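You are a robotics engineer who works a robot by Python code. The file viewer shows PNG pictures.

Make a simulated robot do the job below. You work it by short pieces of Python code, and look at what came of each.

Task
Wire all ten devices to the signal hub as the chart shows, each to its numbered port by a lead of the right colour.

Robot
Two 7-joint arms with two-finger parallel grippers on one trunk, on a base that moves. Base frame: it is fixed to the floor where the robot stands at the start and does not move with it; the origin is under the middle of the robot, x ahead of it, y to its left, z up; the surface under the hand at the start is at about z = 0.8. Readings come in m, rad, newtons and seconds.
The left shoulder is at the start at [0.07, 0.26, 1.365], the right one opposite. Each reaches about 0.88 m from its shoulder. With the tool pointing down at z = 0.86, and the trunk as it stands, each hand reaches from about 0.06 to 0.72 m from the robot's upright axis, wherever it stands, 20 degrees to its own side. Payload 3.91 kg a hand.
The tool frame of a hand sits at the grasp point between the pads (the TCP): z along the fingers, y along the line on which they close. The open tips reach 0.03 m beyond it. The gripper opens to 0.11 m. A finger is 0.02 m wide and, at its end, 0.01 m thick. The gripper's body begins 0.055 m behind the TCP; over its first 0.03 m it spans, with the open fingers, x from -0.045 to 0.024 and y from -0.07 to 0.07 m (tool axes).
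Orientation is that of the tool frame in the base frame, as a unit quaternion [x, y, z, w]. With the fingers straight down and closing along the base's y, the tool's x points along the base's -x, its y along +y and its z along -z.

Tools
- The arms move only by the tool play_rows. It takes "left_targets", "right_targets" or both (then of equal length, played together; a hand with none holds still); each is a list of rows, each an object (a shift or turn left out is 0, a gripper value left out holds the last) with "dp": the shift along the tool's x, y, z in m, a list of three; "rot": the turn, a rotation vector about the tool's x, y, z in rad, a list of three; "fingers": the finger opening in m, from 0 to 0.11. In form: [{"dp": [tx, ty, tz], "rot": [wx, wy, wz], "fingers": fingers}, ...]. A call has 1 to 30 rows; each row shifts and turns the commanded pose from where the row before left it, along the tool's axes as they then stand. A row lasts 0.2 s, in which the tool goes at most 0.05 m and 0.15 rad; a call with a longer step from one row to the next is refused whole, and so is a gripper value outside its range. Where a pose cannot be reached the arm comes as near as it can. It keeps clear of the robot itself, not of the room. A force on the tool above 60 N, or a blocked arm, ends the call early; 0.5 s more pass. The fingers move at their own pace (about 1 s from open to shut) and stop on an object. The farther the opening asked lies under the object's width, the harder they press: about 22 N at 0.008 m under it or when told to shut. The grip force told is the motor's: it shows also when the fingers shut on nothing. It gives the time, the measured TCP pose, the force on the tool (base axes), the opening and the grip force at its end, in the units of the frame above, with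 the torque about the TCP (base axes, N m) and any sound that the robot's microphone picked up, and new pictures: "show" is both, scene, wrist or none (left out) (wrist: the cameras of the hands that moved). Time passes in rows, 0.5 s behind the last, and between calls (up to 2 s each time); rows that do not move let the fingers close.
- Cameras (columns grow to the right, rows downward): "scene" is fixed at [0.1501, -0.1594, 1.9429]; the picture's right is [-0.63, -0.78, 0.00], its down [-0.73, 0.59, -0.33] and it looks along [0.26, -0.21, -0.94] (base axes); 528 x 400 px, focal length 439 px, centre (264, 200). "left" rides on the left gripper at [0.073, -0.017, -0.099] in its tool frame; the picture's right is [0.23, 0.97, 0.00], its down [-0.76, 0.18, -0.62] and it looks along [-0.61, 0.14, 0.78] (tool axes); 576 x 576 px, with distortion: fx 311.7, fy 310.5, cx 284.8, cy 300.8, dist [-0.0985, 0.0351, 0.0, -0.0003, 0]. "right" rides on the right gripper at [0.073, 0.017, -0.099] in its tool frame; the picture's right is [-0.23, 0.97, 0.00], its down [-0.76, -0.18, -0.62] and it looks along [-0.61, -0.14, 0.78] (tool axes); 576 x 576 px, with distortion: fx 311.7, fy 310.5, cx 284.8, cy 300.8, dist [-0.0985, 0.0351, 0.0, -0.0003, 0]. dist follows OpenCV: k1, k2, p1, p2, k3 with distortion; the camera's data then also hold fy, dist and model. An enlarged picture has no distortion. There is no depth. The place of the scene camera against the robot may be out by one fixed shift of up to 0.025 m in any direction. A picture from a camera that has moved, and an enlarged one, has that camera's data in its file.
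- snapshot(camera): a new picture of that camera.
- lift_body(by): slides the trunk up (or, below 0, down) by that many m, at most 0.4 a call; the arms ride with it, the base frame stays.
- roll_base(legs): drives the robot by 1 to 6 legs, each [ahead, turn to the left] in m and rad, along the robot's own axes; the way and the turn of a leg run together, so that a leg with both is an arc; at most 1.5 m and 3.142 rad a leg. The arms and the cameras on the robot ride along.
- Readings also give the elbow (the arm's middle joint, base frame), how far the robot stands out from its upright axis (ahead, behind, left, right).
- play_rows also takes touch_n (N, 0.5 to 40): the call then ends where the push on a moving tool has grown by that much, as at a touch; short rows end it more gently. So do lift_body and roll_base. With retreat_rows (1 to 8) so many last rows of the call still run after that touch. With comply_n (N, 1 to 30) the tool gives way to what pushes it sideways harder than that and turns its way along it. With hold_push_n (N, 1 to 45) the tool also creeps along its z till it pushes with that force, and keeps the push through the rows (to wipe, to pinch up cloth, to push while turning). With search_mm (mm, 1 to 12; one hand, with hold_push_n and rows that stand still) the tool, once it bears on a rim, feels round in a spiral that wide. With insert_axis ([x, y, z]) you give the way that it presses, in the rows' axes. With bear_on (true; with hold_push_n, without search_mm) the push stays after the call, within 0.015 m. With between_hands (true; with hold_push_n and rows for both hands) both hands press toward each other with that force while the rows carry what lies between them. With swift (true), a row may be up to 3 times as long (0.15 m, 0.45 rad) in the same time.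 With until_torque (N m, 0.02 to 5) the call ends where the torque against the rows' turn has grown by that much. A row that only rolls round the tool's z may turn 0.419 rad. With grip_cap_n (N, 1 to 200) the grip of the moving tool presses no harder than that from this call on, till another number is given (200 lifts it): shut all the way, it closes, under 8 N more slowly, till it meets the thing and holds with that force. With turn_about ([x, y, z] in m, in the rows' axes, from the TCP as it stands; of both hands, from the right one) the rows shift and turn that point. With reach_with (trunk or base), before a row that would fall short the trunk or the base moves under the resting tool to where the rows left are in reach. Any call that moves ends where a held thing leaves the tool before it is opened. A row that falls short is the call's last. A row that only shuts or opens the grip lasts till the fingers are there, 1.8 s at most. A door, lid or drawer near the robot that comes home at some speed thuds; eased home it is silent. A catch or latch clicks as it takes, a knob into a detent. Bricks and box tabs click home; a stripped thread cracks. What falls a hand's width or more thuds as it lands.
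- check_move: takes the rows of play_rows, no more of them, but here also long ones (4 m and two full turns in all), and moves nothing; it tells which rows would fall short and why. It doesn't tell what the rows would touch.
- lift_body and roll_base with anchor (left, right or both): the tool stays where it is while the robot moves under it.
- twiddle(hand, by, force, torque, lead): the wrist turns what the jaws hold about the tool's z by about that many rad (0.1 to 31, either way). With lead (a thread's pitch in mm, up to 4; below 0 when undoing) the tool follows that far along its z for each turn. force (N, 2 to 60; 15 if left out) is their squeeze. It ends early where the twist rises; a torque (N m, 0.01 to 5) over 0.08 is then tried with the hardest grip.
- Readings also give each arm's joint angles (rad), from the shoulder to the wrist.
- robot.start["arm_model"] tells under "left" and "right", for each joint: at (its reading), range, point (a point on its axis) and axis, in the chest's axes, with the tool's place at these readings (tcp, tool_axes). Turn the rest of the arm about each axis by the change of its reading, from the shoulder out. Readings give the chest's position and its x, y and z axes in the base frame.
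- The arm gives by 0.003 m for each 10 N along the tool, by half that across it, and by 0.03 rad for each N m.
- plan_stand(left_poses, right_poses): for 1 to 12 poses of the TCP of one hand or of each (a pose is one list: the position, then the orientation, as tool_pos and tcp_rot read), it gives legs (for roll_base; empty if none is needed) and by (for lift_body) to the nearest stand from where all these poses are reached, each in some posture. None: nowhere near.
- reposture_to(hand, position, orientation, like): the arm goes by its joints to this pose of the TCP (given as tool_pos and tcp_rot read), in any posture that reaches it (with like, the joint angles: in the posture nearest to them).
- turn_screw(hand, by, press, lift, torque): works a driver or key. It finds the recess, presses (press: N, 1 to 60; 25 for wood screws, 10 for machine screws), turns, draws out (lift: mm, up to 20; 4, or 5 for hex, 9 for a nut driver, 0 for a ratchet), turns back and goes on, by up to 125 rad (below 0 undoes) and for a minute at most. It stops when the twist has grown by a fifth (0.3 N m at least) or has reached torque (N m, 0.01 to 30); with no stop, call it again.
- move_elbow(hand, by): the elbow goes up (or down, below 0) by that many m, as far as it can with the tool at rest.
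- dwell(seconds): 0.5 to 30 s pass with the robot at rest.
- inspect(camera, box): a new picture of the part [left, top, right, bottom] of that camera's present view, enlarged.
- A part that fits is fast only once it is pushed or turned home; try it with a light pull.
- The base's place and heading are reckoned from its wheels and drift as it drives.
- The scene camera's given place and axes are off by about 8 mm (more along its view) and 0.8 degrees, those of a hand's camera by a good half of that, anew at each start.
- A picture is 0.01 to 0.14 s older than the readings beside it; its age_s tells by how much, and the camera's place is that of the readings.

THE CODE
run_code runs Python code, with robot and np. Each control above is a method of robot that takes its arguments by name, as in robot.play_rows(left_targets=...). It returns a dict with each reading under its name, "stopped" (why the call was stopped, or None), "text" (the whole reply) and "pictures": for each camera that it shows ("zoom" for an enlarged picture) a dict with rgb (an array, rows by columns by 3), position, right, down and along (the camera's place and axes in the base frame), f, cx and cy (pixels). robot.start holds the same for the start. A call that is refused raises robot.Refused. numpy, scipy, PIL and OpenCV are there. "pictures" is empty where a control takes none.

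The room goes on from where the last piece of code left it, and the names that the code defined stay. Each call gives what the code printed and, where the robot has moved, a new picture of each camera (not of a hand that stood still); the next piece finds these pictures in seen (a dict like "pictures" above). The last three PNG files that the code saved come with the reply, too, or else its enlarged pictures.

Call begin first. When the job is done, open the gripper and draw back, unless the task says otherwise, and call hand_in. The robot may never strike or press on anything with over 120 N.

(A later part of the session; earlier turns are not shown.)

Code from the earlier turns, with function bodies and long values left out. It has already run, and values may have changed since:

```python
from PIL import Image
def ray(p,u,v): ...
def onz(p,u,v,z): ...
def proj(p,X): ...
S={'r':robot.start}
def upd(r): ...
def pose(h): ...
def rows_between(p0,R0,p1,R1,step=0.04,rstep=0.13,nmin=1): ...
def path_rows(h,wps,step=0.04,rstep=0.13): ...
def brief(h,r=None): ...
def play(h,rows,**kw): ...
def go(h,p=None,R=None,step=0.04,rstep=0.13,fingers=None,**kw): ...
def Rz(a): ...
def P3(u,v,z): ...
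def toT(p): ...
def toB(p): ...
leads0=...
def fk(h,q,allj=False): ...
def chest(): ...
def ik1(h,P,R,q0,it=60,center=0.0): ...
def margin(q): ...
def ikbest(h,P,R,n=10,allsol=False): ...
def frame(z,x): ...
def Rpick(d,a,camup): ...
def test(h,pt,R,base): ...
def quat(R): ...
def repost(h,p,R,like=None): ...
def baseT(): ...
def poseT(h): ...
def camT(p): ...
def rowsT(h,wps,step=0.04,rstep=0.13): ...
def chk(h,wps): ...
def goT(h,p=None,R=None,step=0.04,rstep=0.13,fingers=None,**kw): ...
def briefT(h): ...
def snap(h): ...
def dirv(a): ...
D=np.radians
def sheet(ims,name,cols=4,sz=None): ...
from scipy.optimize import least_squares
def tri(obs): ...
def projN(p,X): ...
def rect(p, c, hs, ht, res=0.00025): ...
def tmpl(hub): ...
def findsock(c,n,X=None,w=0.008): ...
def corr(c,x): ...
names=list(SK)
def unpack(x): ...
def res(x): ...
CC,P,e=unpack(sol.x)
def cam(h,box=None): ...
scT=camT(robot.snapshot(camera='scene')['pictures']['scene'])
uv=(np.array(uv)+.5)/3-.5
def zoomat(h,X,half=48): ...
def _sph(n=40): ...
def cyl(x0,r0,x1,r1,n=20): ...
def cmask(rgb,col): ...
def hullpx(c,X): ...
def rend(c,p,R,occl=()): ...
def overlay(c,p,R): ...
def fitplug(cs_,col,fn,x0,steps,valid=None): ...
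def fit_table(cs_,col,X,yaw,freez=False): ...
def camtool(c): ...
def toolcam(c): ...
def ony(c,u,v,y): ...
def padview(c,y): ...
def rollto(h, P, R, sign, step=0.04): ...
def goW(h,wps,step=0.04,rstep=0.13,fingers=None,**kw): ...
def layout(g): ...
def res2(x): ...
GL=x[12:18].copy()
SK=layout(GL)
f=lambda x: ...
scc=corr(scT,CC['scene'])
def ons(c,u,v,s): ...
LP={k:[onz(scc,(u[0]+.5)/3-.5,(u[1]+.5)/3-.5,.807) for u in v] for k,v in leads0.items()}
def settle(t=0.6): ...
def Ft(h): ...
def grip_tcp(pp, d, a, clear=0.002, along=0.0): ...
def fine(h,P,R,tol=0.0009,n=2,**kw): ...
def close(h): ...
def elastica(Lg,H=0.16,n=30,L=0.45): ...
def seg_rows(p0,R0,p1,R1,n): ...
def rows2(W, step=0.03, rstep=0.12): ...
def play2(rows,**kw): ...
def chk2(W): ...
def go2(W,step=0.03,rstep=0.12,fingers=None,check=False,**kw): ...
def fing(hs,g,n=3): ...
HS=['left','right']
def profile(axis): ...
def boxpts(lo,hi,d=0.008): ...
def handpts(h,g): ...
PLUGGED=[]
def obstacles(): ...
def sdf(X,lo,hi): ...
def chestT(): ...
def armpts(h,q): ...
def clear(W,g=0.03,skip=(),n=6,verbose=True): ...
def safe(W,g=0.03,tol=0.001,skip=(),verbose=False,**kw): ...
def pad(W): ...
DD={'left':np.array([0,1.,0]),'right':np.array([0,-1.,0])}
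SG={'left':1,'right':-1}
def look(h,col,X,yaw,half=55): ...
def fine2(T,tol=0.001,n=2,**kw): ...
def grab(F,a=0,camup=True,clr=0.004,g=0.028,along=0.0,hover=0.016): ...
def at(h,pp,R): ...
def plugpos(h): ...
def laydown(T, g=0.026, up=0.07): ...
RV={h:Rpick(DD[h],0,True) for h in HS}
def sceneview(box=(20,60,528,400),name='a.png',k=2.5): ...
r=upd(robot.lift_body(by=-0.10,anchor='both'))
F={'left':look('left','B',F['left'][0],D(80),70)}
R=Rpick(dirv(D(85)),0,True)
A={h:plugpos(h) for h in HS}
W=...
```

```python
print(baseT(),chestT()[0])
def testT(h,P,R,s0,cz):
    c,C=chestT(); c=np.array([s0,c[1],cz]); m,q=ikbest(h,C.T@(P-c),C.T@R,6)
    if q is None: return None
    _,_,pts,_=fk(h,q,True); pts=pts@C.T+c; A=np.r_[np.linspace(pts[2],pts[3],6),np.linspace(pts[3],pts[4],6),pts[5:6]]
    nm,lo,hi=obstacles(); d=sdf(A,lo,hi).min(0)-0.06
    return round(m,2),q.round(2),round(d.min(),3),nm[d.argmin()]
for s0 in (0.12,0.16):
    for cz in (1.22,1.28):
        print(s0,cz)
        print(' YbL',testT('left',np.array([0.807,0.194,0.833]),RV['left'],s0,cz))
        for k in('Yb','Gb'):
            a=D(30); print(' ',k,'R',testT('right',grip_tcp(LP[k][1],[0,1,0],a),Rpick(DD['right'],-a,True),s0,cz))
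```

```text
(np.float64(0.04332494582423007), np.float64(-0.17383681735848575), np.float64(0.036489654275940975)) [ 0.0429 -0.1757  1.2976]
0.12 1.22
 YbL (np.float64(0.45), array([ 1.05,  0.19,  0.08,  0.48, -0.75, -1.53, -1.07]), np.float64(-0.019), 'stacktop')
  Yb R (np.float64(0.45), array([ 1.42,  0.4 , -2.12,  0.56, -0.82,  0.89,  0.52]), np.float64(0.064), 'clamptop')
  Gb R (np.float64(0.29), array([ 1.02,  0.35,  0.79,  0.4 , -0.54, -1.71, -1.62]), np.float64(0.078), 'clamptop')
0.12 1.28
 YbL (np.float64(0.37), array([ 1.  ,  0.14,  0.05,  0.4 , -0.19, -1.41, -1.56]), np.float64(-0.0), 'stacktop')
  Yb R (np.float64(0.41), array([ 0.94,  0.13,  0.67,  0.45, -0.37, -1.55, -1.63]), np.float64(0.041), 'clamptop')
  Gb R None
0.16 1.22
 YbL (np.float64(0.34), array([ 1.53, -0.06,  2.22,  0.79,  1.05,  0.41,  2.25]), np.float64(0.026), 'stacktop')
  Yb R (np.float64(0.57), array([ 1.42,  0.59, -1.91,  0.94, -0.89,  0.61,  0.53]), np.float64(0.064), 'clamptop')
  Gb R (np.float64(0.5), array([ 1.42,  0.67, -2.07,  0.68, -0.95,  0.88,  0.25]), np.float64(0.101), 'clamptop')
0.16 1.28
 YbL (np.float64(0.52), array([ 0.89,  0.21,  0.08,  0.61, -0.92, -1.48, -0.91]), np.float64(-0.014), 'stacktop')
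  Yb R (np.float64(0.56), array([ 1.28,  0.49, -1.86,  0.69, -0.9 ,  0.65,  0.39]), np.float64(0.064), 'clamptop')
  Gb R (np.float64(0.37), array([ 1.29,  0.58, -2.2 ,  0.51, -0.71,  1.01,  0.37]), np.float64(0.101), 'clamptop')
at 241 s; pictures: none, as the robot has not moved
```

```python
safe({'left':[([0.42,0.22,0.98],Rpick(dirv(D(20)),D(15),True))],'right':[([0.42,-0.56,0.98],Rpick(dirv(D(-20)),D(15),True))]},fingers=0.11)
r=upd(robot.roll_base(legs=[[0.115,0]])); print(r['stopped']); settle(1); print(baseT(),chestT()[0])
def relocal(cs_,apply=True):
    global SK,GL
    ob=[]
    for c in cs_:
        for n in SK:
            if n in PLUGGED: continue
            f=findsock(c,n,w=0.009)
            if f and f[2]>0.85: ob.append((c,n,f[0]))
    def f(x):
        g=GL.copy(); g[[0,1,3]]+=x; P=layout(g); return np.concatenate([(P[n]-Y)[:2] for c,n,Y in ob])*1000
    s=least_squares(f,np.zeros(3),loss='soft_l1',x_scale=1e-3); print('relocal n',len(ob),'shift',s.x*1000,'rms mm',np.sqrt(np.mean(s.fun**2)).round(2))
    if apply: GL[[0,1,3]]+=s.x; SK=layout(GL)
def rescene():
    global scc
    f=lambda x: np.r_[(projN(corr(scT,x),np.array([SK[n] for n in names]))-uv).ravel()/0.2,x/np.array([.03]*3+[.015]*3)]
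    CC['scene']=least_squares(f,CC['scene'],x_scale=1e-3).x; scc=corr(scT,CC['scene'])
safe({'left':[([0.54,0.10,0.97],Rpick(dirv(D(0)),D(35),True))],'right':[([0.54,-0.46,0.97],Rpick(dirv(D(0)),D(35),True))]},0.11); settle()
relocal([cam('left'),cam('right')]); rescene()
LP={k:[onz(scc,(u[0]+.5)/3-.5,(u[1]+.5)/3-.5,.807) for u in v] for k,v in leads0.items()}
for h in HS: briefT(h)
```

```text
None
(np.float64(0.15247262949628654), np.float64(-0.17063164200841568), np.float64(0.035489654275940974)) [ 0.1534 -0.1718  1.2877]
Traceback (most recent call last):
  File "code37", line 20, in <module>
    safe({'left':[([0.54,0.10,0.97],Rpick(dirv(D(0)),D(35),True))],'right':[([0.54,-0.46,0.97],Rpick(dirv(D(0)),D(35),True))]},0.11); settle()
    ~~~~^^^^^^^^^^^^^^^^^^^^^^^^^^^^^^^^^^^^^^^^^^^^^^^^^^^^^^^^^^^^^^^^^^^^^^^^^^^^^^^^^^^^^^^^^^^^^^^^^^^^^^^^^^^^^^^^^^^^^^^^^^^^
  File "code28", line 59, in safe
    return go2(W,check=True,**kw)
  File "code26", line 29, in go2
    if 'every row' not in t: raise RuntimeError(t)
                             ^^^^^^^^^^^^^^^^^^^^^
RuntimeError: left hand would fall short: row 1 (row 1: joint 3, 4 at its end (1 is at the shoulder); short by 0.06 m and 0.244 rad; the last pose is in reach with the trunk moved by 0.05 m; with reach_with the robot looks for a place from which the rows are in reach)
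right hand would fall short: row 1 (row 1: joint 3, 4 at its end (1 is at the shoulder); short by 0.071 m and 0.367 rad; the last pose is in reach with the trunk moved by 0.05 m; with reach_with the robot looks for a place from which the rows are in reach)
at 246 s; pictures: scene, right, left
```

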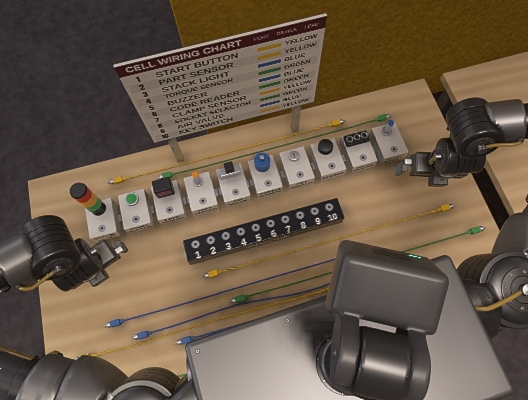

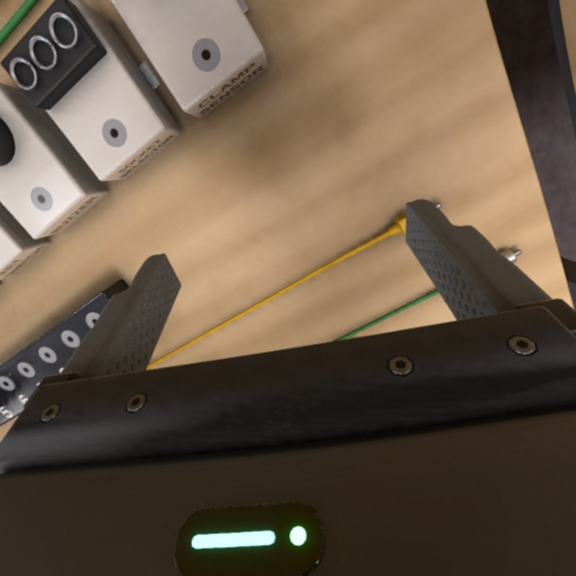

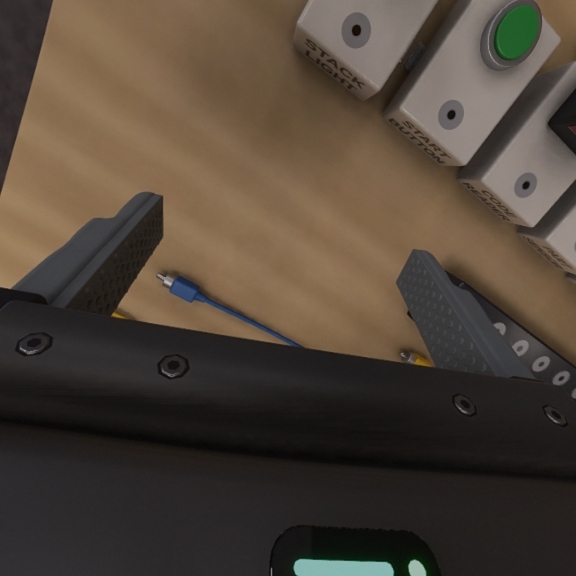

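```python
relocal([cam('left'),cam('right')]); rescene()
LP={k:[onz(scc,(u[0]+.5)/3-.5,(u[1]+.5)/3-.5,.807) for u in v] for k,v in leads0.items()}
a=D(25); RL=Rpick(DD['right'],-a,True)
X=LP['Yb'][1]+[-0.002,0.005,0]; G=grip_tcp(X,[0,1,0],a)
safe({'right':[([0.62,-0.54,0.99],RV['right']),([G[0]-0.02,G[1]-0.03,0.96],RL),(G+[0,-0.005,0.035],RL)]},verbose=True,fingers=0.028); settle(); briefT('right')
F={'right':look('right','Y',X,-np.pi/2)}; Image.fromarray(F['right'][3]).save('a.png')
```

```text
relocal n 7 shift [1.2366 0.2025 0.8614] rms mm 0.39
  clear right [(0.0342, 'socket'), (0.0364, 'table'), (0.0382, 'sockettop')] arm (0.095, 'chart')
  hands apart 0.557
right t 251.6 posT [ 0.8013 -0.462   0.8694] zT [ 0.002  0.423 -0.906] F [-0.  -0.8 -0.4] gap 0.028 0.1 q [1.384, 0.524, -1.965, 0.852, -0.871, 0.571, 0.529] stop None
right plug [ 0.8047 -0.4466  0.8075] -90.6 score 0.59
at 252 s; pictures: scene, right, a.png
```

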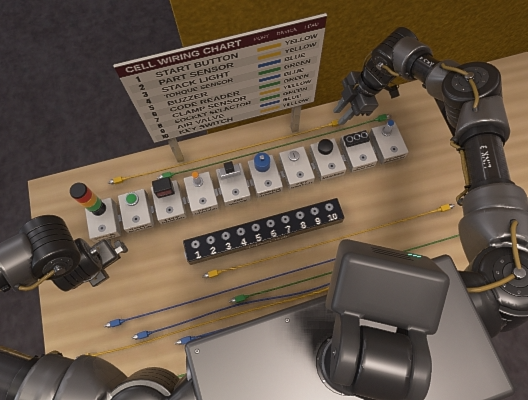

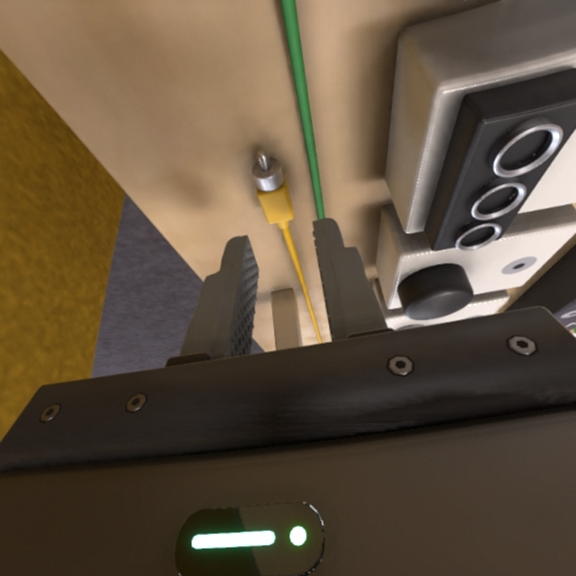

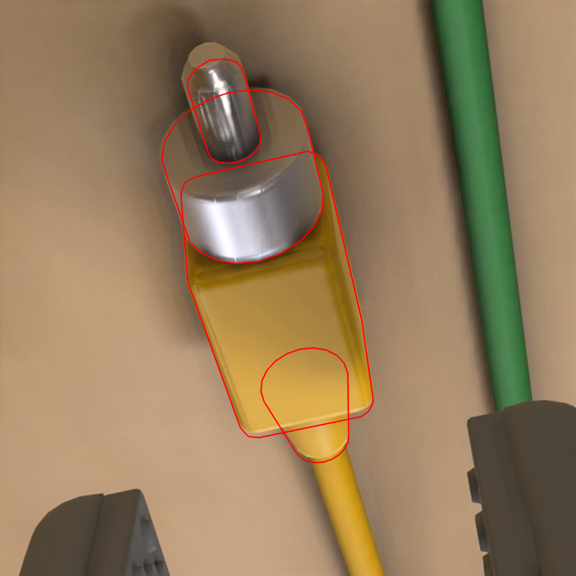

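```python
grab(F,a=-a,clr=0.003)
A=plugpos('right'); RL=poseT('right')[1]
safe({'right':[at('right',A+[-0.002,-0.05,0.008],RL)]},0.015,step=0.01); settle()
X=LP['Yb'][0]+[0,-0.05,0]
W={'left':[([0.56,0.15,1.03],Rpick(dirv(D(60)),0,True)),([0.62,0.142,1.03],RV['left']),([0.79,0.142,1.0],RV['left']),(X+[0,0,0.10],None),(X+[0,0,0.06],None)]}
print(clear(W,0.028)); print(chk2(W))
```

```text
right gap 0.0142 22.2 err [-0.3 -0.7  1.1] F [-2.1 -0.4  3.1] inhand [0.002  0.     0.0294] [ 0.903  0.    -0.43 ]
  clear left [(0.0265, 'chart'), (0.0335, 'codetop'), (0.037, 'table')] arm (-0.001, 'chart')
  hands apart 0.479
-0.001
every row is in reach
at 261 s; pictures: scene, right
```

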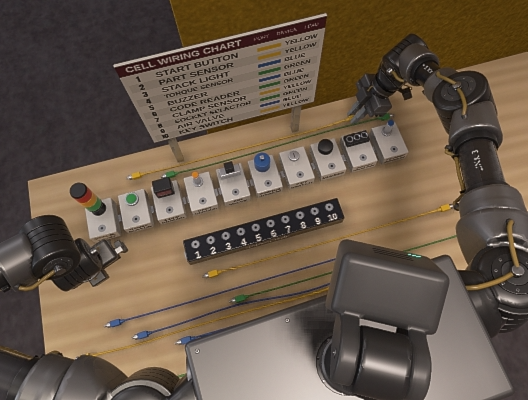

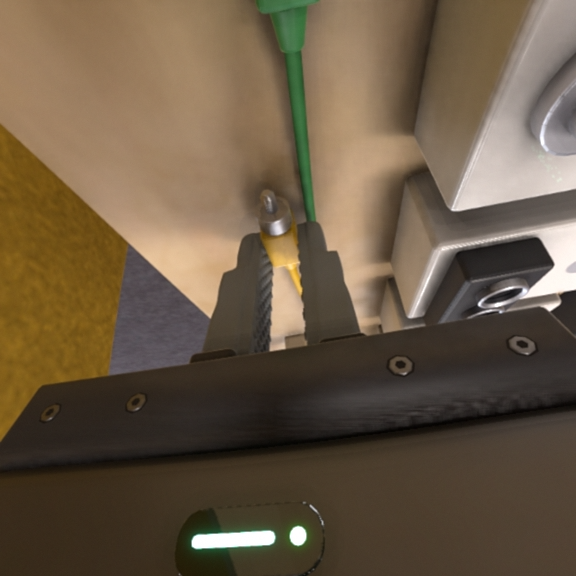

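```python
A=plugpos('right'); safe({'right':[at('right',A+[0,0.022,0],RL)]},0.015,step=0.01)
X=LP['Yb'][0]+[0,-0.028,0]
def armclear(h):
    nm,lo,hi=obstacles(); A=armpts(h,S['r'][h+'_joint angles']); d=sdf(A,lo,hi).min(0); i=np.argsort(d)[:2]; print(h,'arm axis dist',[(nm[k],round(d[k],3)) for k in i],'elbow',A[6],'J5',A[11],'J6',A[12])
safe({'left':[([0.56,0.17,1.04],Rpick(dirv(D(60)),0,True)),([0.64,0.166,1.04],RV['left']),([0.74,0.166,1.03],RV['left'])]},fingers=0.028,verbose=True); briefT('left'); armclear('left')
W={'left':[([0.795,0.166,0.98],RV['left']),(X+[0,0,0.06],None)]}
print(clear(W,0.028)); print(chk2(W))
```

```text
clear left [(0.0523, 'stacktop'), (0.0688, 'chart'), (0.1126, 'codetop')] arm (0.064, 'chart')
  hands apart 0.514
left t 265.5 posT [0.7389 0.1686 1.0292] zT [-0.002 -0.003 -1.   ] F [-0.5 -0.2 -0.4] gap 0.0277 0.0 q [1.843, 0.548, -2.119, 1.424, -1.203, 0.291, 0.826] stop None
left arm axis dist [('chart', np.float64(0.128)), ('stacktop', np.float64(0.24))] elbow [0.5365 0.2783 1.3635] J5 [0.7223 0.1549 1.2922] J6 [0.7384 0.1698 1.2179]
  clear left [(0.0362, 'stacktop'), (0.037, 'table'), (0.0397, 'start')] arm (0.018, 'chart')
  hands apart 0.48
0.018
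every row is in reach
at 265 s; pictures: scene, right, left
```

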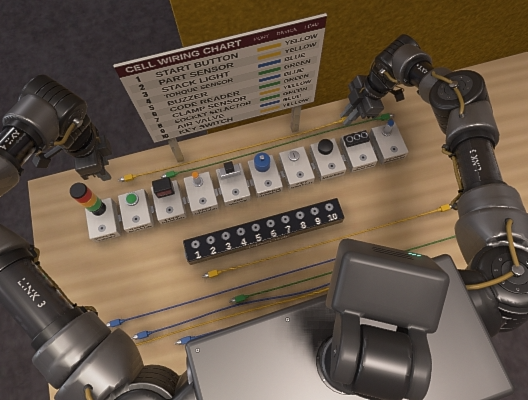

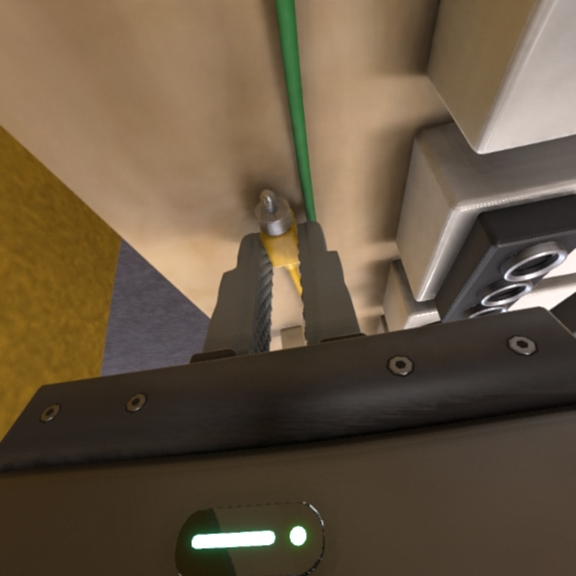

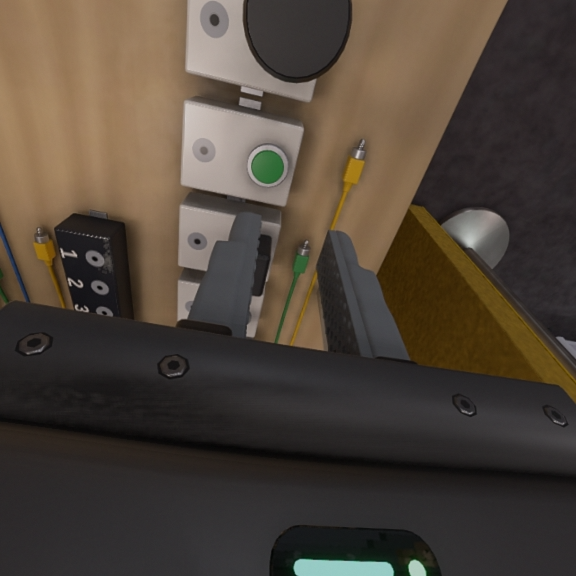

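```python
safe(W,0.028,step=0.02,touch_n=8); settle(); armclear('left')
F={'left':look('left','Y',X,np.pi/2)}; Image.fromarray(F['left'][3]).save('a.png')
grab(F,clr=0.005); armclear('left')
A={h:plugpos(h) for h in HS}; print(A,np.linalg.norm(A['left']-A['right']))
def carry(A,RR,wps,pull=0.002):
    return {h:[at(h,[s,A[h][1]+dt-pull*SG[h],z],RR[h]) for s,dt,z in wps] for h in HS}
RR={'left':RV['left'],'right':RL}
W=carry(A,RR,[(0.80,0,0.83),(0.785,0,0.885),(0.77,0,0.93),(0.765,0,0.99),(0.63,0,0.99),(0.52,0,0.92)])
print(clear(W,0.015)); print(chk2(W))
```

```text
left arm axis dist [('chart', np.float64(0.078)), ('stacktop', np.float64(0.117))] elbow [0.5801 0.1735 1.2282] J5 [0.7882 0.1369 1.1272] J6 [0.8064 0.1652 1.0574]
left plug [0.806  0.1613 0.8075] 90.3 score 0.94
left gap 0.0139 21.9 err [ 0.2 -0.1 -1.2] F [-0.1  0.6  0.3] inhand [0.0003 0.     0.0258] [ 1.     0.    -0.004]
left arm axis dist [('chart', np.float64(0.073)), ('stacktop', np.float64(0.101))] elbow [0.577  0.1511 1.194 ] J5 [0.786  0.1312 1.0903] J6 [0.8063 0.1631 1.0226]
{'left': array([0.8063, 0.1613, 0.8075]), 'right': array([ 0.8026, -0.4732,  0.814 ])} 0.6346166856303881
  clear left [(0.007, 'table'), (0.0232, 'stacktop'), (0.0339, 'start')] arm (0.013, 'chart')
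  clear right [(0.0125, 'table'), (0.0229, 'clamptop'), (0.0296, 'sockettop')] arm (0.078, 'clamptop')
  hands apart 0.476
0.007
every row is in reach
at 281 s; pictures: scene, left, a.png
```

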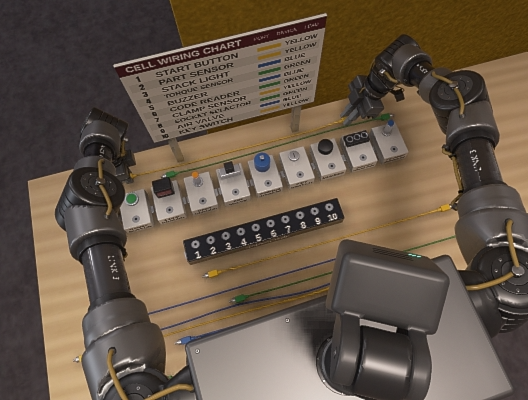

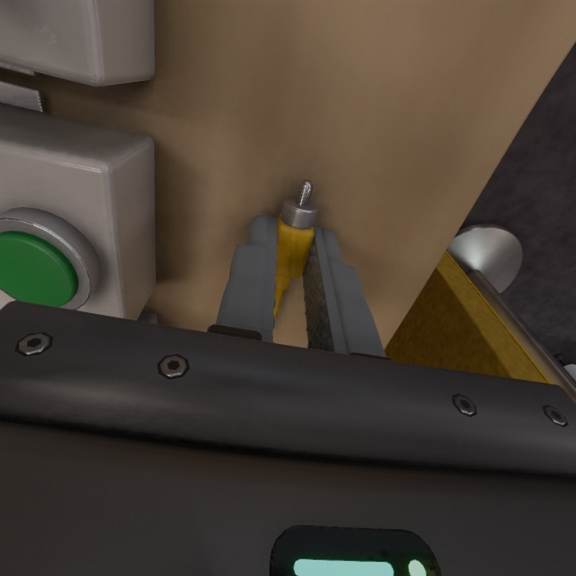

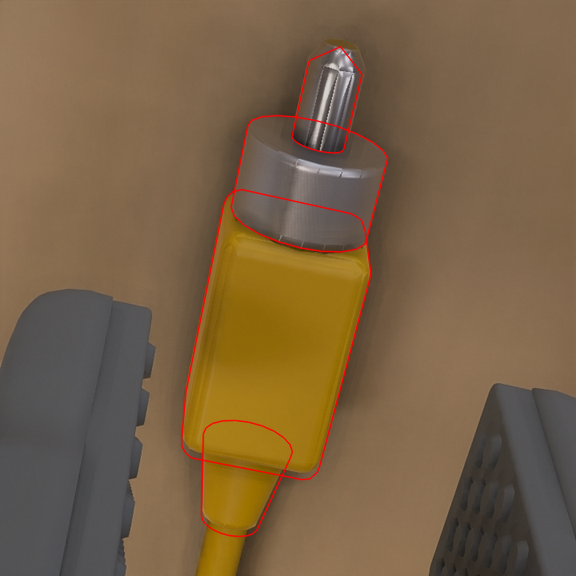

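```python
W=carry(A,RR,[(0.80,0,0.83),(0.785,0,0.885),(0.77,0,0.93),(0.765,0,0.99)],0.0)
safe(W,0.015,step=0.015)
s1=cam('scene',[60,60,440,348])
W=carry(A,RR,[(0.63,0,0.99),(0.50,0,0.91)],0.0); safe(W,0.015,step=0.02)
for h in HS: briefT(h)
Image.fromarray(s1['rgb']).save('a.png')
laydown({'left':((0.453,0.15),RV['left']),'right':((0.453,-0.489),RL)})
```

```text
left t 288.0 posT [0.5002 0.1606 0.9373] zT [ 0.001  0.002 -1.   ] F [-0.2 -0.8  0. ] gap 0.0139 21.9 q [1.641, 0.878, -2.089, 2.327, -1.19, -0.279, 1.342] stop None
right t 288.0 posT [ 0.4995 -0.4832  0.9361] zT [-0.001  0.437 -0.9  ] F [-1.7  0.4 -0.2] gap 0.0142 22.1 q [1.408, 1.293, -1.89, 2.271, -0.859, -0.058, 0.897] stop None
STOPPED stopped in row 4 (right hand): the force on the tool changed by as much as was asked; the commanded pose now lies on the row's line, as far along as t
left laid [0.4525 0.1502 0.8099] F [ 0.5 -2.5  0.2]
right laid [ 0.4545 -0.4888  0.8068] F [-0.6  3.   0. ]
at 295 s; pictures: scene, right, left, a.png
```

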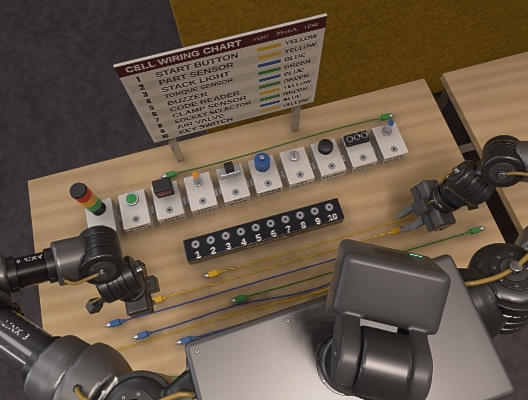

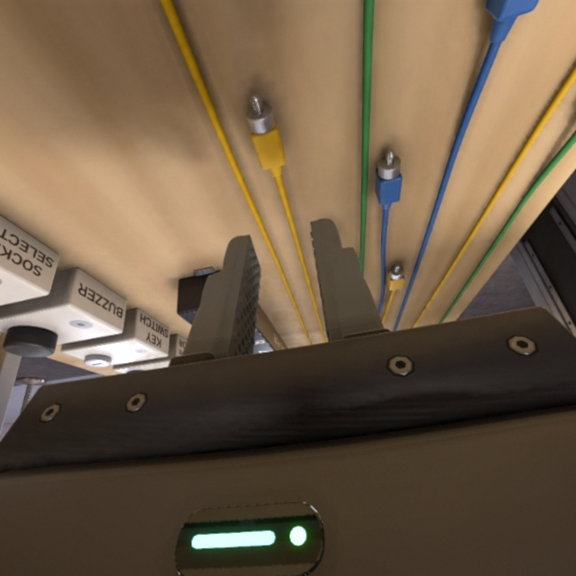

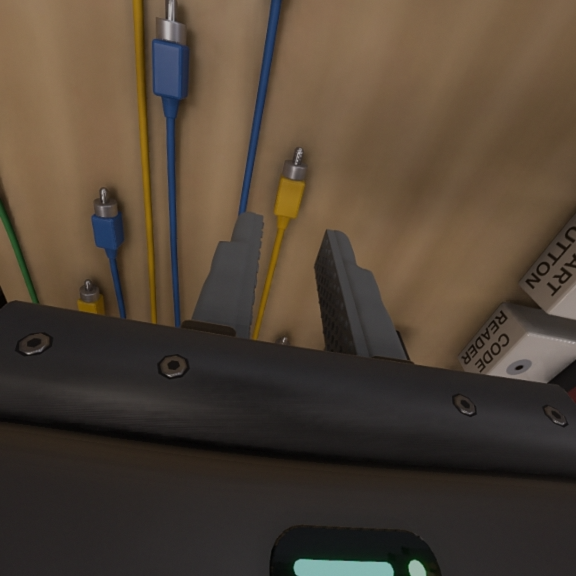

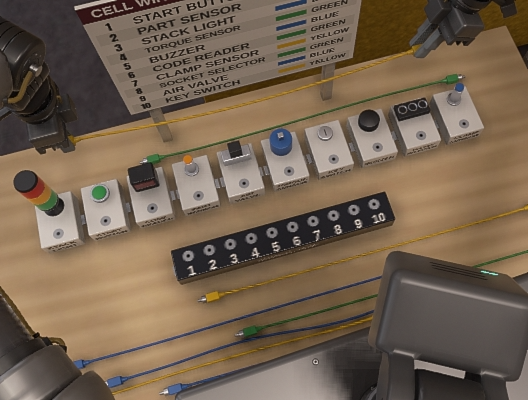

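```python
a=D(30); RL=Rpick(DD['right'],-a,True)
X=LP['Gb'][1]+[-0.001,0.005,0]; G=grip_tcp(X,[0,1,0],a)
safe({'left':[([0.52,0.17,1.0],None)]})
safe({'right':[([0.52,-0.55,0.99],None),([G[0]-0.03,G[1]-0.03,0.98],RL),(G+[0,-0.015,0.07],RL),(G+[0,-0.005,0.035],RL)]},verbose=True,fingers=0.028); settle(); briefT('right')
F={'right':look('right','G',X,-np.pi/2)}; Image.fromarray(F['right'][3]).save('a.png')
grab(F,a=-a,clr=0.003); RL=poseT('right')[1]
A=plugpos('right')
safe({'right':[at('right',A+[0.004,0,0.03],RL),at('right',A+[0.008,0.05,0.03],RL),at('right',A+[0.008,0.105,0.025],RL)]},0.015,step=0.008,verbose=True); settle()
c=cam('scene',[80,120,220,226]); Image.fromarray(c['rgb']).save('b.png')
```

```text
clear right [(0.0161, 'clamp'), (0.0238, 'clamptop'), (0.0364, 'table')] arm (0.124, 'clamptop')
  hands apart 0.551
right t 301.4 posT [ 0.7851 -0.5926  0.867 ] zT [-0.008  0.499 -0.867] F [1.2 0.2 0.6] gap 0.028 0.1 q [1.332, 0.545, -2.169, 0.429, -0.888, 1.044, 0.234] stop None
right plug [ 0.7828 -0.5919  0.8075] -94.0 score 0.88
right gap 0.0137 21.5 err [-0.2  0.3  0.1] F [1.1 0.2 0.2] inhand [0.0025 0.     0.0284] [ 0.866  0.    -0.499]
  clear right [(0.0025, 'clamptop'), (0.0074, 'table'), (0.0174, 'clamp')] arm (0.076, 'clamptop')
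  hands apart 0.552
at 313 s; pictures: scene, right, left, a.png, b.png
```

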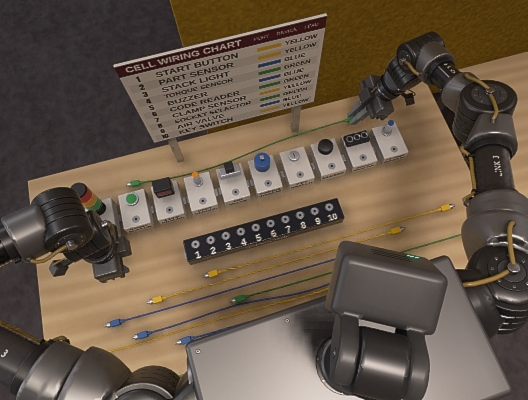

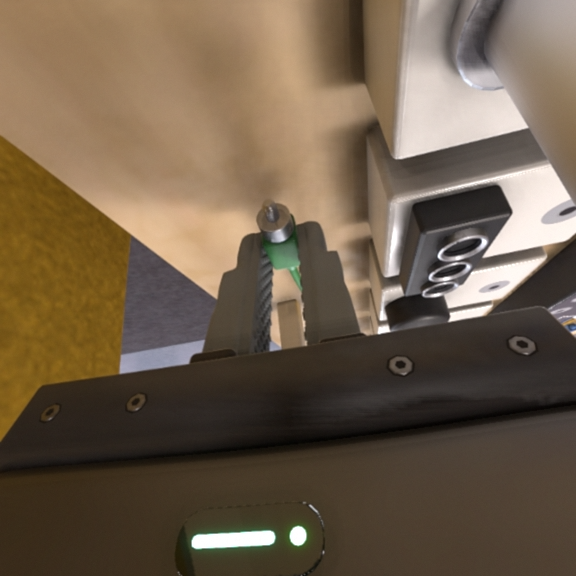

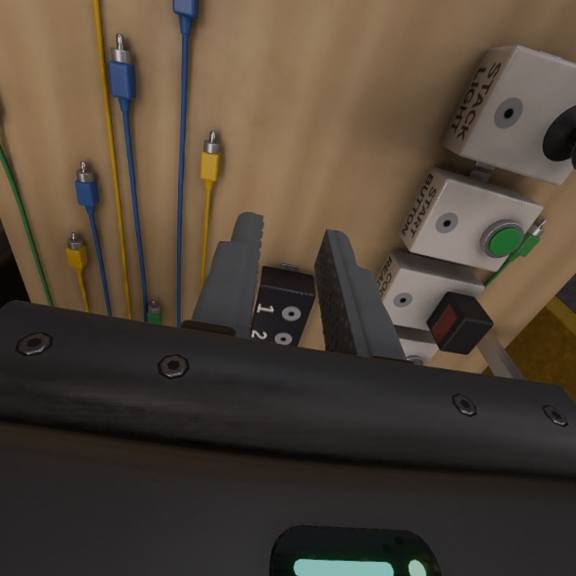

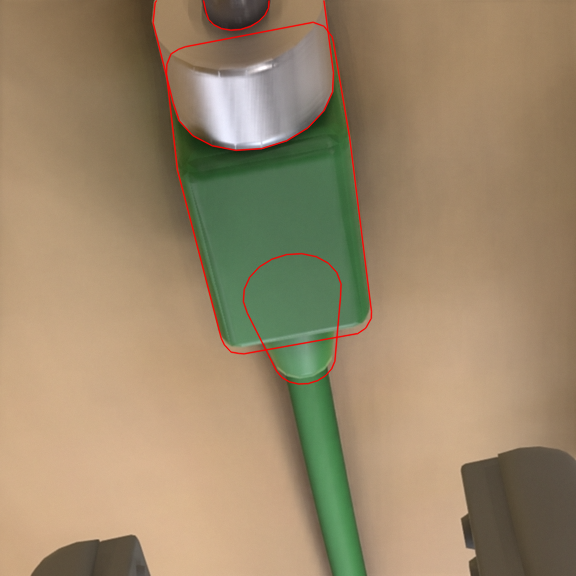

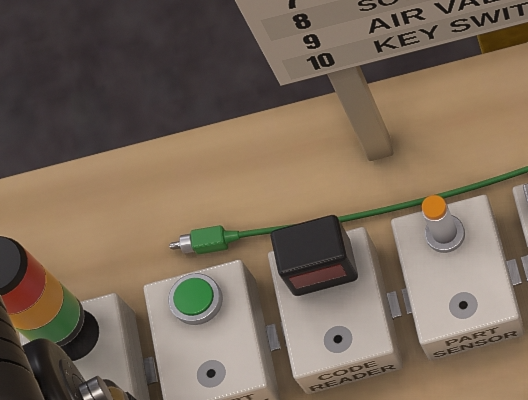

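```python
X=onz(c,210,239,0.8075); print(X); briefT('right')
W={'left':[([0.64,0.16,1.04],RV['left']),([0.76,0.16,1.03],RV['left']),([0.78,0.16,0.97],RV['left']),(X+[0.003,0.003,0.075],None)]}
safe(W,0.028,verbose=True,fingers=0.028); settle(); armclear('left')
F={'left':look('left','G',X,D(85))}; Image.fromarray(F['left'][3]).save('a.png')
pp,d=F['left'][:2]; clear({'left':[(grip_tcp(pp,d,0,0.005),Rpick(d,0,True))]},0.028)
```

```text
[0.7821 0.1452 0.8075]
right t 313.0 posT [ 0.7902 -0.4998  0.859 ] zT [ 0.038  0.502 -0.864] F [-0.1  0.4 -0.5] gap 0.0137 21.9 q [1.246, 0.611, -1.613, 0.754, -1.072, 0.494, 0.29] stop None
  clear left [(0.0185, 'stacktop'), (0.0211, 'start'), (0.0247, 'starttop')] arm (0.018, 'chart')
  hands apart 0.504
left arm axis dist [('chart', np.float64(0.077)), ('stacktop', np.float64(0.127))] elbow [0.5762 0.2024 1.2501] J5 [0.7731 0.13   1.1462] J6 [0.7874 0.1482 1.0723]
left plug [0.7832 0.1442 0.8075] 84.2 score 0.91
  clear left [(0.0045, 'table'), (0.0099, 'start'), (0.017, 'starttop')] arm (0.015, 'chart')
  hands apart 0.498
at 317 s; pictures: scene, left, a.png
```

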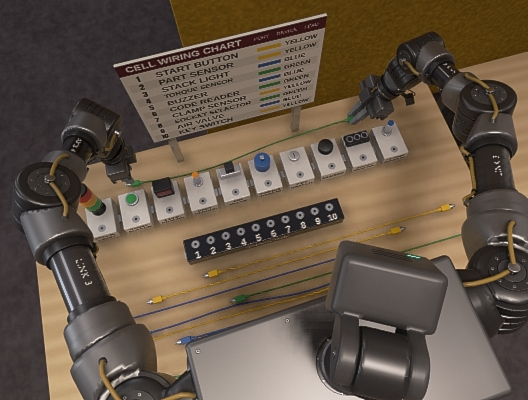

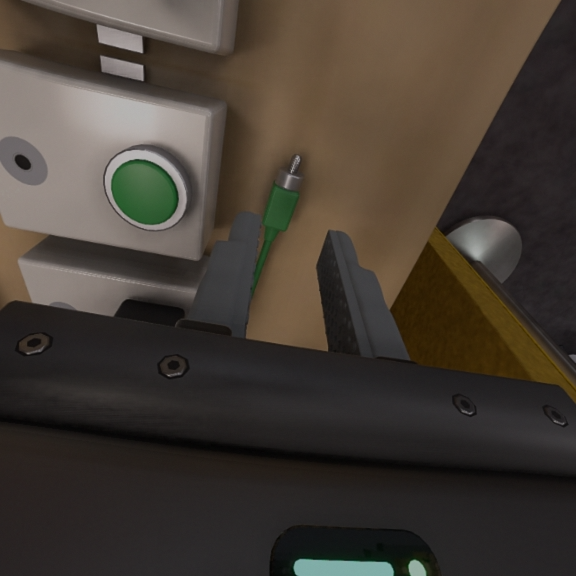

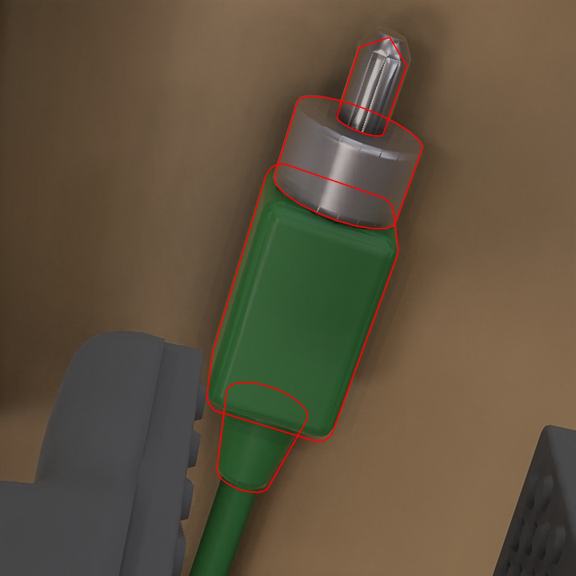

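```python
grab(F,clr=0.005,hover=0.03)
A={h:plugpos(h) for h in HS}; print(A,np.linalg.norm(A['left']-A['right']))
RL=Rpick(DD['right'],-D(30),True); RR={'left':RV['left'],'right':RL}
W={'left':[at('left',A['left']+[0.003,0,0.04],RV['left'])],'right':[at('right',A['right']+[0,0,0.02],poseT('right')[1])]}
safe(W,0.015,step=0.01)
W=carry(A,RR,[(0.783,0,0.89),(0.77,0,0.93),(0.765,0,0.99),(0.62,0,0.99),(0.56,0,0.95)],0.0)
safe(W,0.015,step=0.02,verbose=True)
r=upd(robot.roll_base(legs=[[-0.115,0]])); print(r['stopped']); settle(1)
r=upd(robot.lift_body(by=0.07)); settle(); print(baseT(),chestT()[0])
W={'left':[at('left',[0.289,0.268,0.90],Rpick(dirv(D(92)),0,True))],'right':[at('right',[0.313,-0.362,0.90],Rpick(dirv(D(-88)),-D(30),True))]}
print(chk2(W)); clear(W,0.015)
```

```text
left gap 0.014 21.9 err [-0.6 -2.7  0.7] F [-0.1 -0.5  0.5] inhand [0.0028 0.     0.0277] [ 1.     0.    -0.002]
{'left': array([0.7829, 0.1442, 0.8075]), 'right': array([ 0.7911, -0.4877,  0.8332])} 0.6324964747042715
  clear left [(0.02, 'stacktop'), (0.0282, 'start'), (0.0283, 'chart')] arm (0.012, 'chart')
  clear right [(0.02, 'clamptop'), (0.0318, 'socket'), (0.0351, 'sockettop')] arm (0.1, 'clamptop')
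  hands apart 0.506
None
(np.float64(0.04122250520117845), np.float64(-0.1716851335000757), np.float64(0.037489654275940976)) [ 0.0388 -0.1763  1.3569]
every row is in reach
  clear left [(0.0977, 'table'), (0.2019, 'hub'), (0.248, 'stacktop')] arm (0.258, 'table')
  clear right [(0.0949, 'table'), (0.1757, 'hub'), (0.2532, 'socket')] arm (0.231, 'table')
  hands apart 0.576
at 337 s; pictures: scene, right, left
```

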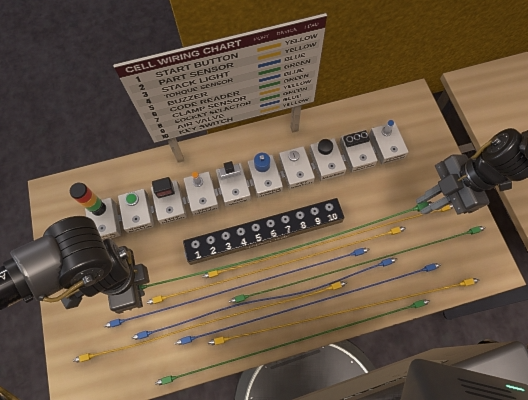

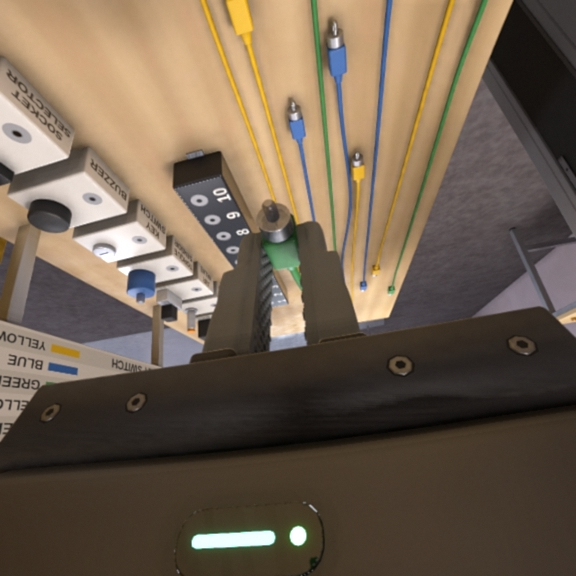

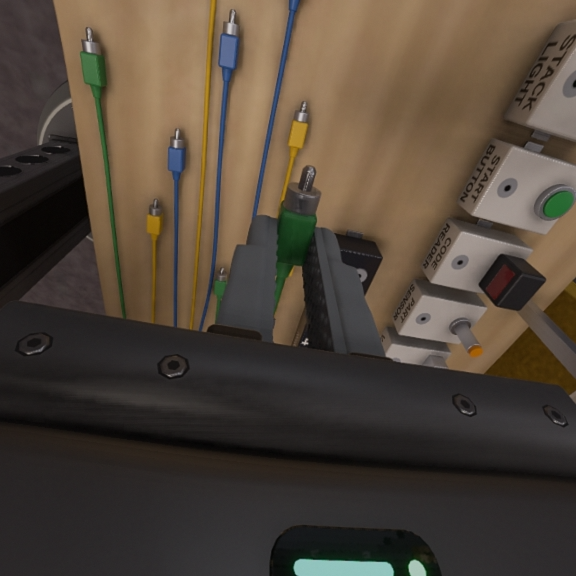

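```python
safe(W,0.015,step=0.02)
laydown({'left':((0.289,0.270),Rpick(dirv(D(92)),0,True)),'right':((0.313,-0.364),Rpick(dirv(D(-88)),-D(30),True))})
cs_=[]
for wl,wr in [(([0.53,0.12,0.96],0,35),([0.53,-0.47,0.96],0,35)),(([0.54,0.0,0.94],-15,40),([0.54,-0.35,0.94],15,40)),(([0.50,0.14,0.97],-25,35),([0.50,-0.49,0.97],25,35))]:
    safe({h:[(w[0],Rpick(dirv(D(w[1])),D(w[2]),True))] for h,w in zip(HS,(wl,wr))},0.11,fingers=0.11); settle(1)
    cs_+=[cam('left'),cam('right')]
relocal(cs_); rescene(); print(SK['p1'],SK['clamp'])
for h in HS: briefT(h)
c=cam('scene',[20,160,528,400]); Image.fromarray(c['rgb']).resize((1056,int(c['rgb'].shape[0]*2)),Image.BICUBIC).save('a.png')
```

```text
left laid [0.2898 0.2701 0.8088] F [-0.1 -0.   0.7]
right laid [ 0.3127 -0.3651  0.8084] F [ 0.1 -0.6 -0.3]
relocal n 58 shift [-1.7172  1.0237  1.8452] rms mm 0.7
[0.5555 0.0223 0.8413] [ 0.6661 -0.5627  0.8413]
left t 356.2 posT [0.4983 0.1386 0.9739] zT [ 0.517 -0.236 -0.823] F [ 0.3 -0.5 -0.4] gap 0.1102 0.1 q [1.428, 1.042, -2.122, 2.136, -0.358, -0.632, -1.379] stop None
right t 356.2 posT [ 0.4981 -0.4902  0.968 ] zT [ 0.526  0.239 -0.816] F [-0.4  0.5 -0.5] gap 0.1101 0.1 q [1.105, 1.203, -1.752, 2.173, -0.424, -0.661, -1.48] stop None
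at 356 s; pictures: scene, right, left, a.png
```

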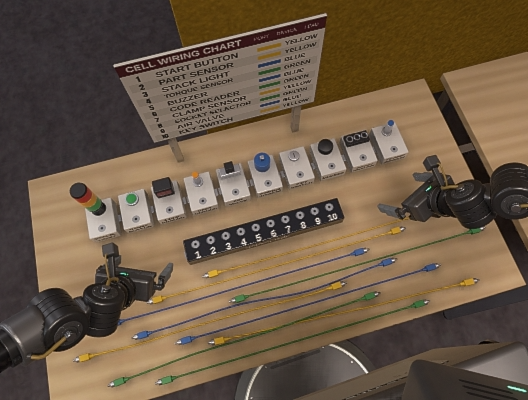

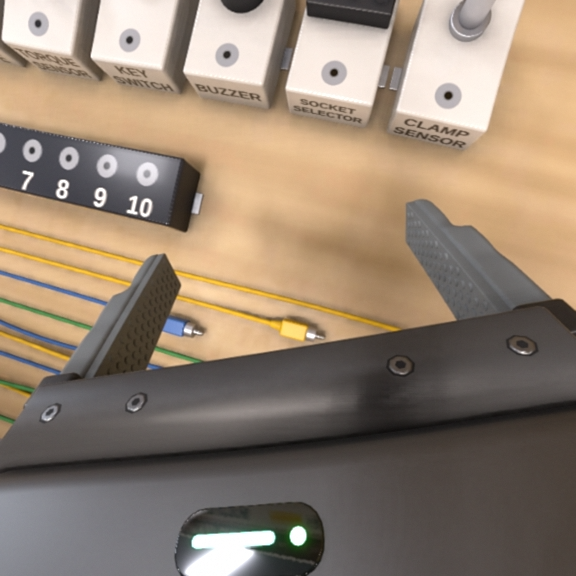

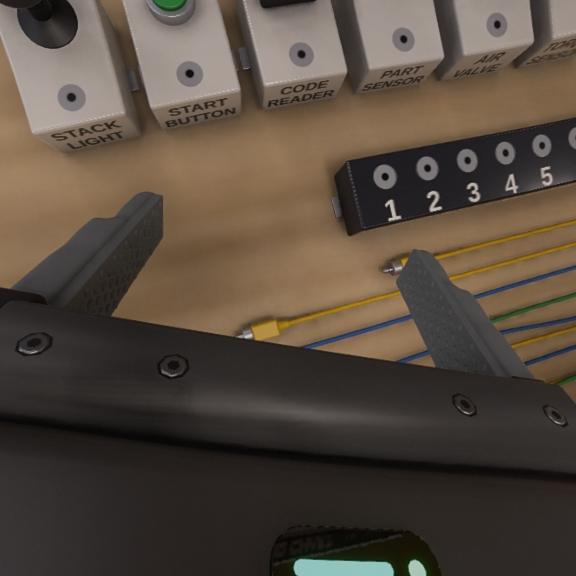

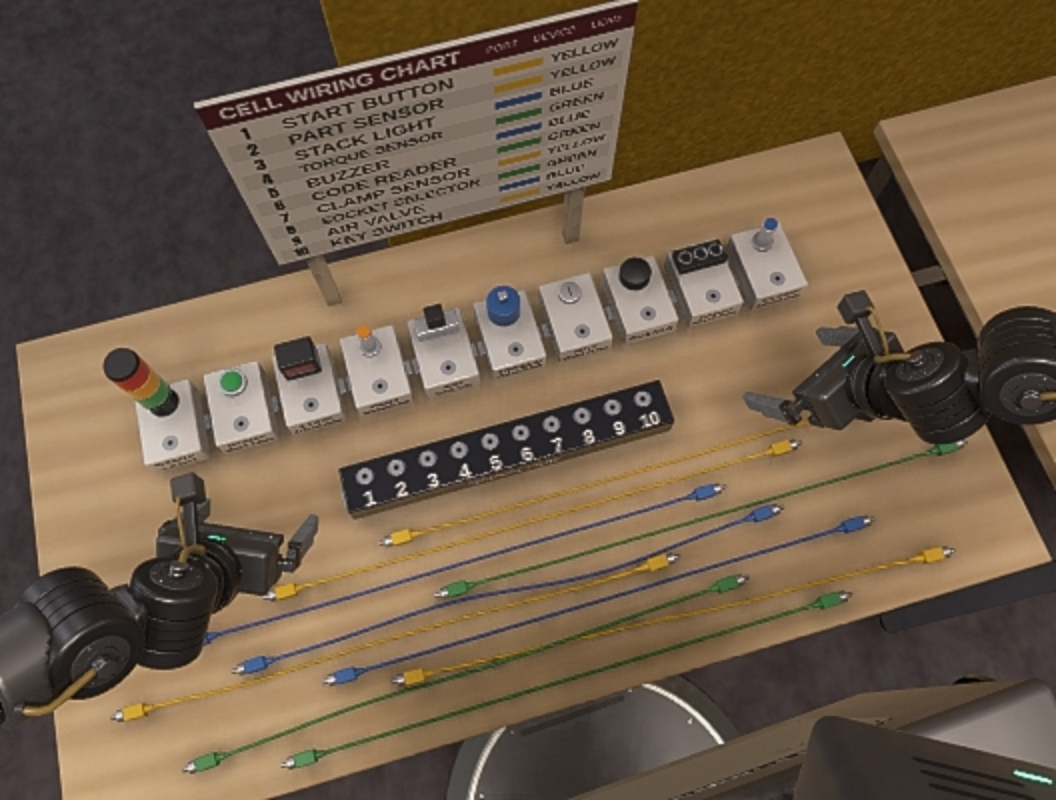

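```python
AP=D(50); AI=D(40); TC=-0.172
def stage_geom(beta,s=0.487):
    w=0.5*0.637*np.sin(beta)/beta
    return {h:(np.array([s,TC+SG[h]*w,0.8075]),dirv(SG[h]*(np.pi/2-beta))) for h in HS}
c0,C0_=chestT()
for beta in (35,45,55):
    G=stage_geom(D(beta)); pp,d=G['left']; R=Rpick(d,AP,False); P=grip_tcp(pp,d,AP)
    sols=ikbest('left',C0_.T@(P-c0),C0_.T@R,12,True); print(beta,pp,[(round(m,2),q.round(2)) for m,q in sols[:3]])
    W={}
    for h in HS:
        pp,d=G[h]; R=Rpick(d,AP,False); P=grip_tcp(pp,d,AP)
        W[h]=[(pp+[0,0,0.12],Rpick(d,0,True))]
        p0,R0=W[h][0]
        W[h]+=[(p0,R0@Rz(-SG[h]*k*np.pi/3)) for k in (1,2,3)]+[(P+[0,0,0.04],R),(P,R)]
    print(chk2(W)); clear(W,0.028,skip=())
```

```text
35 [0.487  0.1271 0.8075] [(np.float64(0.21), array([ 0.64,  0.52, -1.63,  1.66,  0.1 , -1.8 ,  2.23])), (np.float64(0.2), array([ 0.65,  0.51, -1.66,  1.66,  0.16, -1.8 ,  2.19])), (np.float64(0.2), array([ 0.66,  0.51, -1.67,  1.66,  0.18, -1.8 ,  2.18]))]
left hand would fall short: row 9, 10, 11, 12 (row 9: joint 5, 7 at its end (1 is at the shoulder); short by 0.001 m and 0.471 rad; another posture of the arm reaches the last pose; with reach_with the robot looks for a place from which the rows are in reach)
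right hand would fall short: row 9, 10, 11, 12 (row 9: joint 5, 7 at its end (1 is at the shoulder); short by 0.002 m and 0.524 rad; another posture of the arm reaches the last pose; with reach_with the robot looks for a place from which the rows are in reach)
  clear left [(0.0014, 'table'), (0.0288, 'hub'), (0.1293, 'start')] arm (0.09, 'table')
  clear right [(0.0014, 'table'), (0.031, 'hub'), (0.1299, 'socket')] arm (0.09, 'table')
  hands apart 0.202
45 [0.487  0.1148 0.8075] [(np.float64(0.27), array([ 0.77,  0.52, -1.91,  1.72,  0.29, -1.73,  2.13])), (np.float64(0.24), array([-0.09, -0.16, -0.37,  1.62,  1.18, -0.55, -0.12])), (np.float64(0.24), array([-0.09, -0.16, -0.37,  1.62,  1.18, -0.55, -0.12]))]
left hand would fall short: row 8, 9, 10, 11 (row 8: joint 5, 7 at its end (1 is at the shoulder); short by 0.002 m and 0.332 rad; another posture of the arm reaches the last pose; with reach_with the robot looks for a place from which the rows are in reach)
right hand would fall short: row 8, 9, 10, 11 (row 8: joint 5, 7 at its end (1 is at the shoulder); short by 0.002 m and 0.401 rad; another posture of the arm reaches the last pose; with reach_with the robot looks for a place from which the rows are in reach)
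  clear left [(0.0014, 'table'), (0.0358, 'hub'), (0.1313, 'code')] arm (0.09, 'table')
  clear right [(0.0014, 'table'), (0.0429, 'hub'), (0.1318, 'socket')] arm (0.09, 'table')
  hands apart 0.215
55 [0.487  0.0998 0.8075] [(np.float64(0.35), array([-0.13, -0.05, -0.47,  1.69,  1.09, -0.62, -0.09])), (np.float64(0.35), array([-0.13, -0.05, -0.47,  1.69,  1.09, -0.62, -0.09])), (np.float64(0.35), array([-0.13, -0.05, -0.47,  1.69,  1.09, -0.62, -0.09]))]
left hand would fall short: row 8, 9, 10, 11 (row 8: joint 5, 7 at its end (1 is at the shoulder); short by 0.002 m and 0.209 rad; another posture of the arm reaches the last pose; with reach_with the robot looks for a place from which the rows are in reach)
right hand would fall short: row 8, 9, 10, 11 (row 8: joint 5, 7 at its end (1 is at the shoulder); short by 0.002 m and 0.279 rad; another posture of the arm reaches the last pose; with reach_with the robot looks for a place from which the rows are in reach)
  clear left [(0.0014, 'table'), (0.0291, 'hub'), (0.1339, 'code')] arm (0.09, 'table')
  clear right [(0.0014, 'table'), (0.0503, 'hub'), (0.1347, 'buzzer')] arm (0.09, 'table')
  hands apart 0.23
at 356 s; pictures: scene
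```

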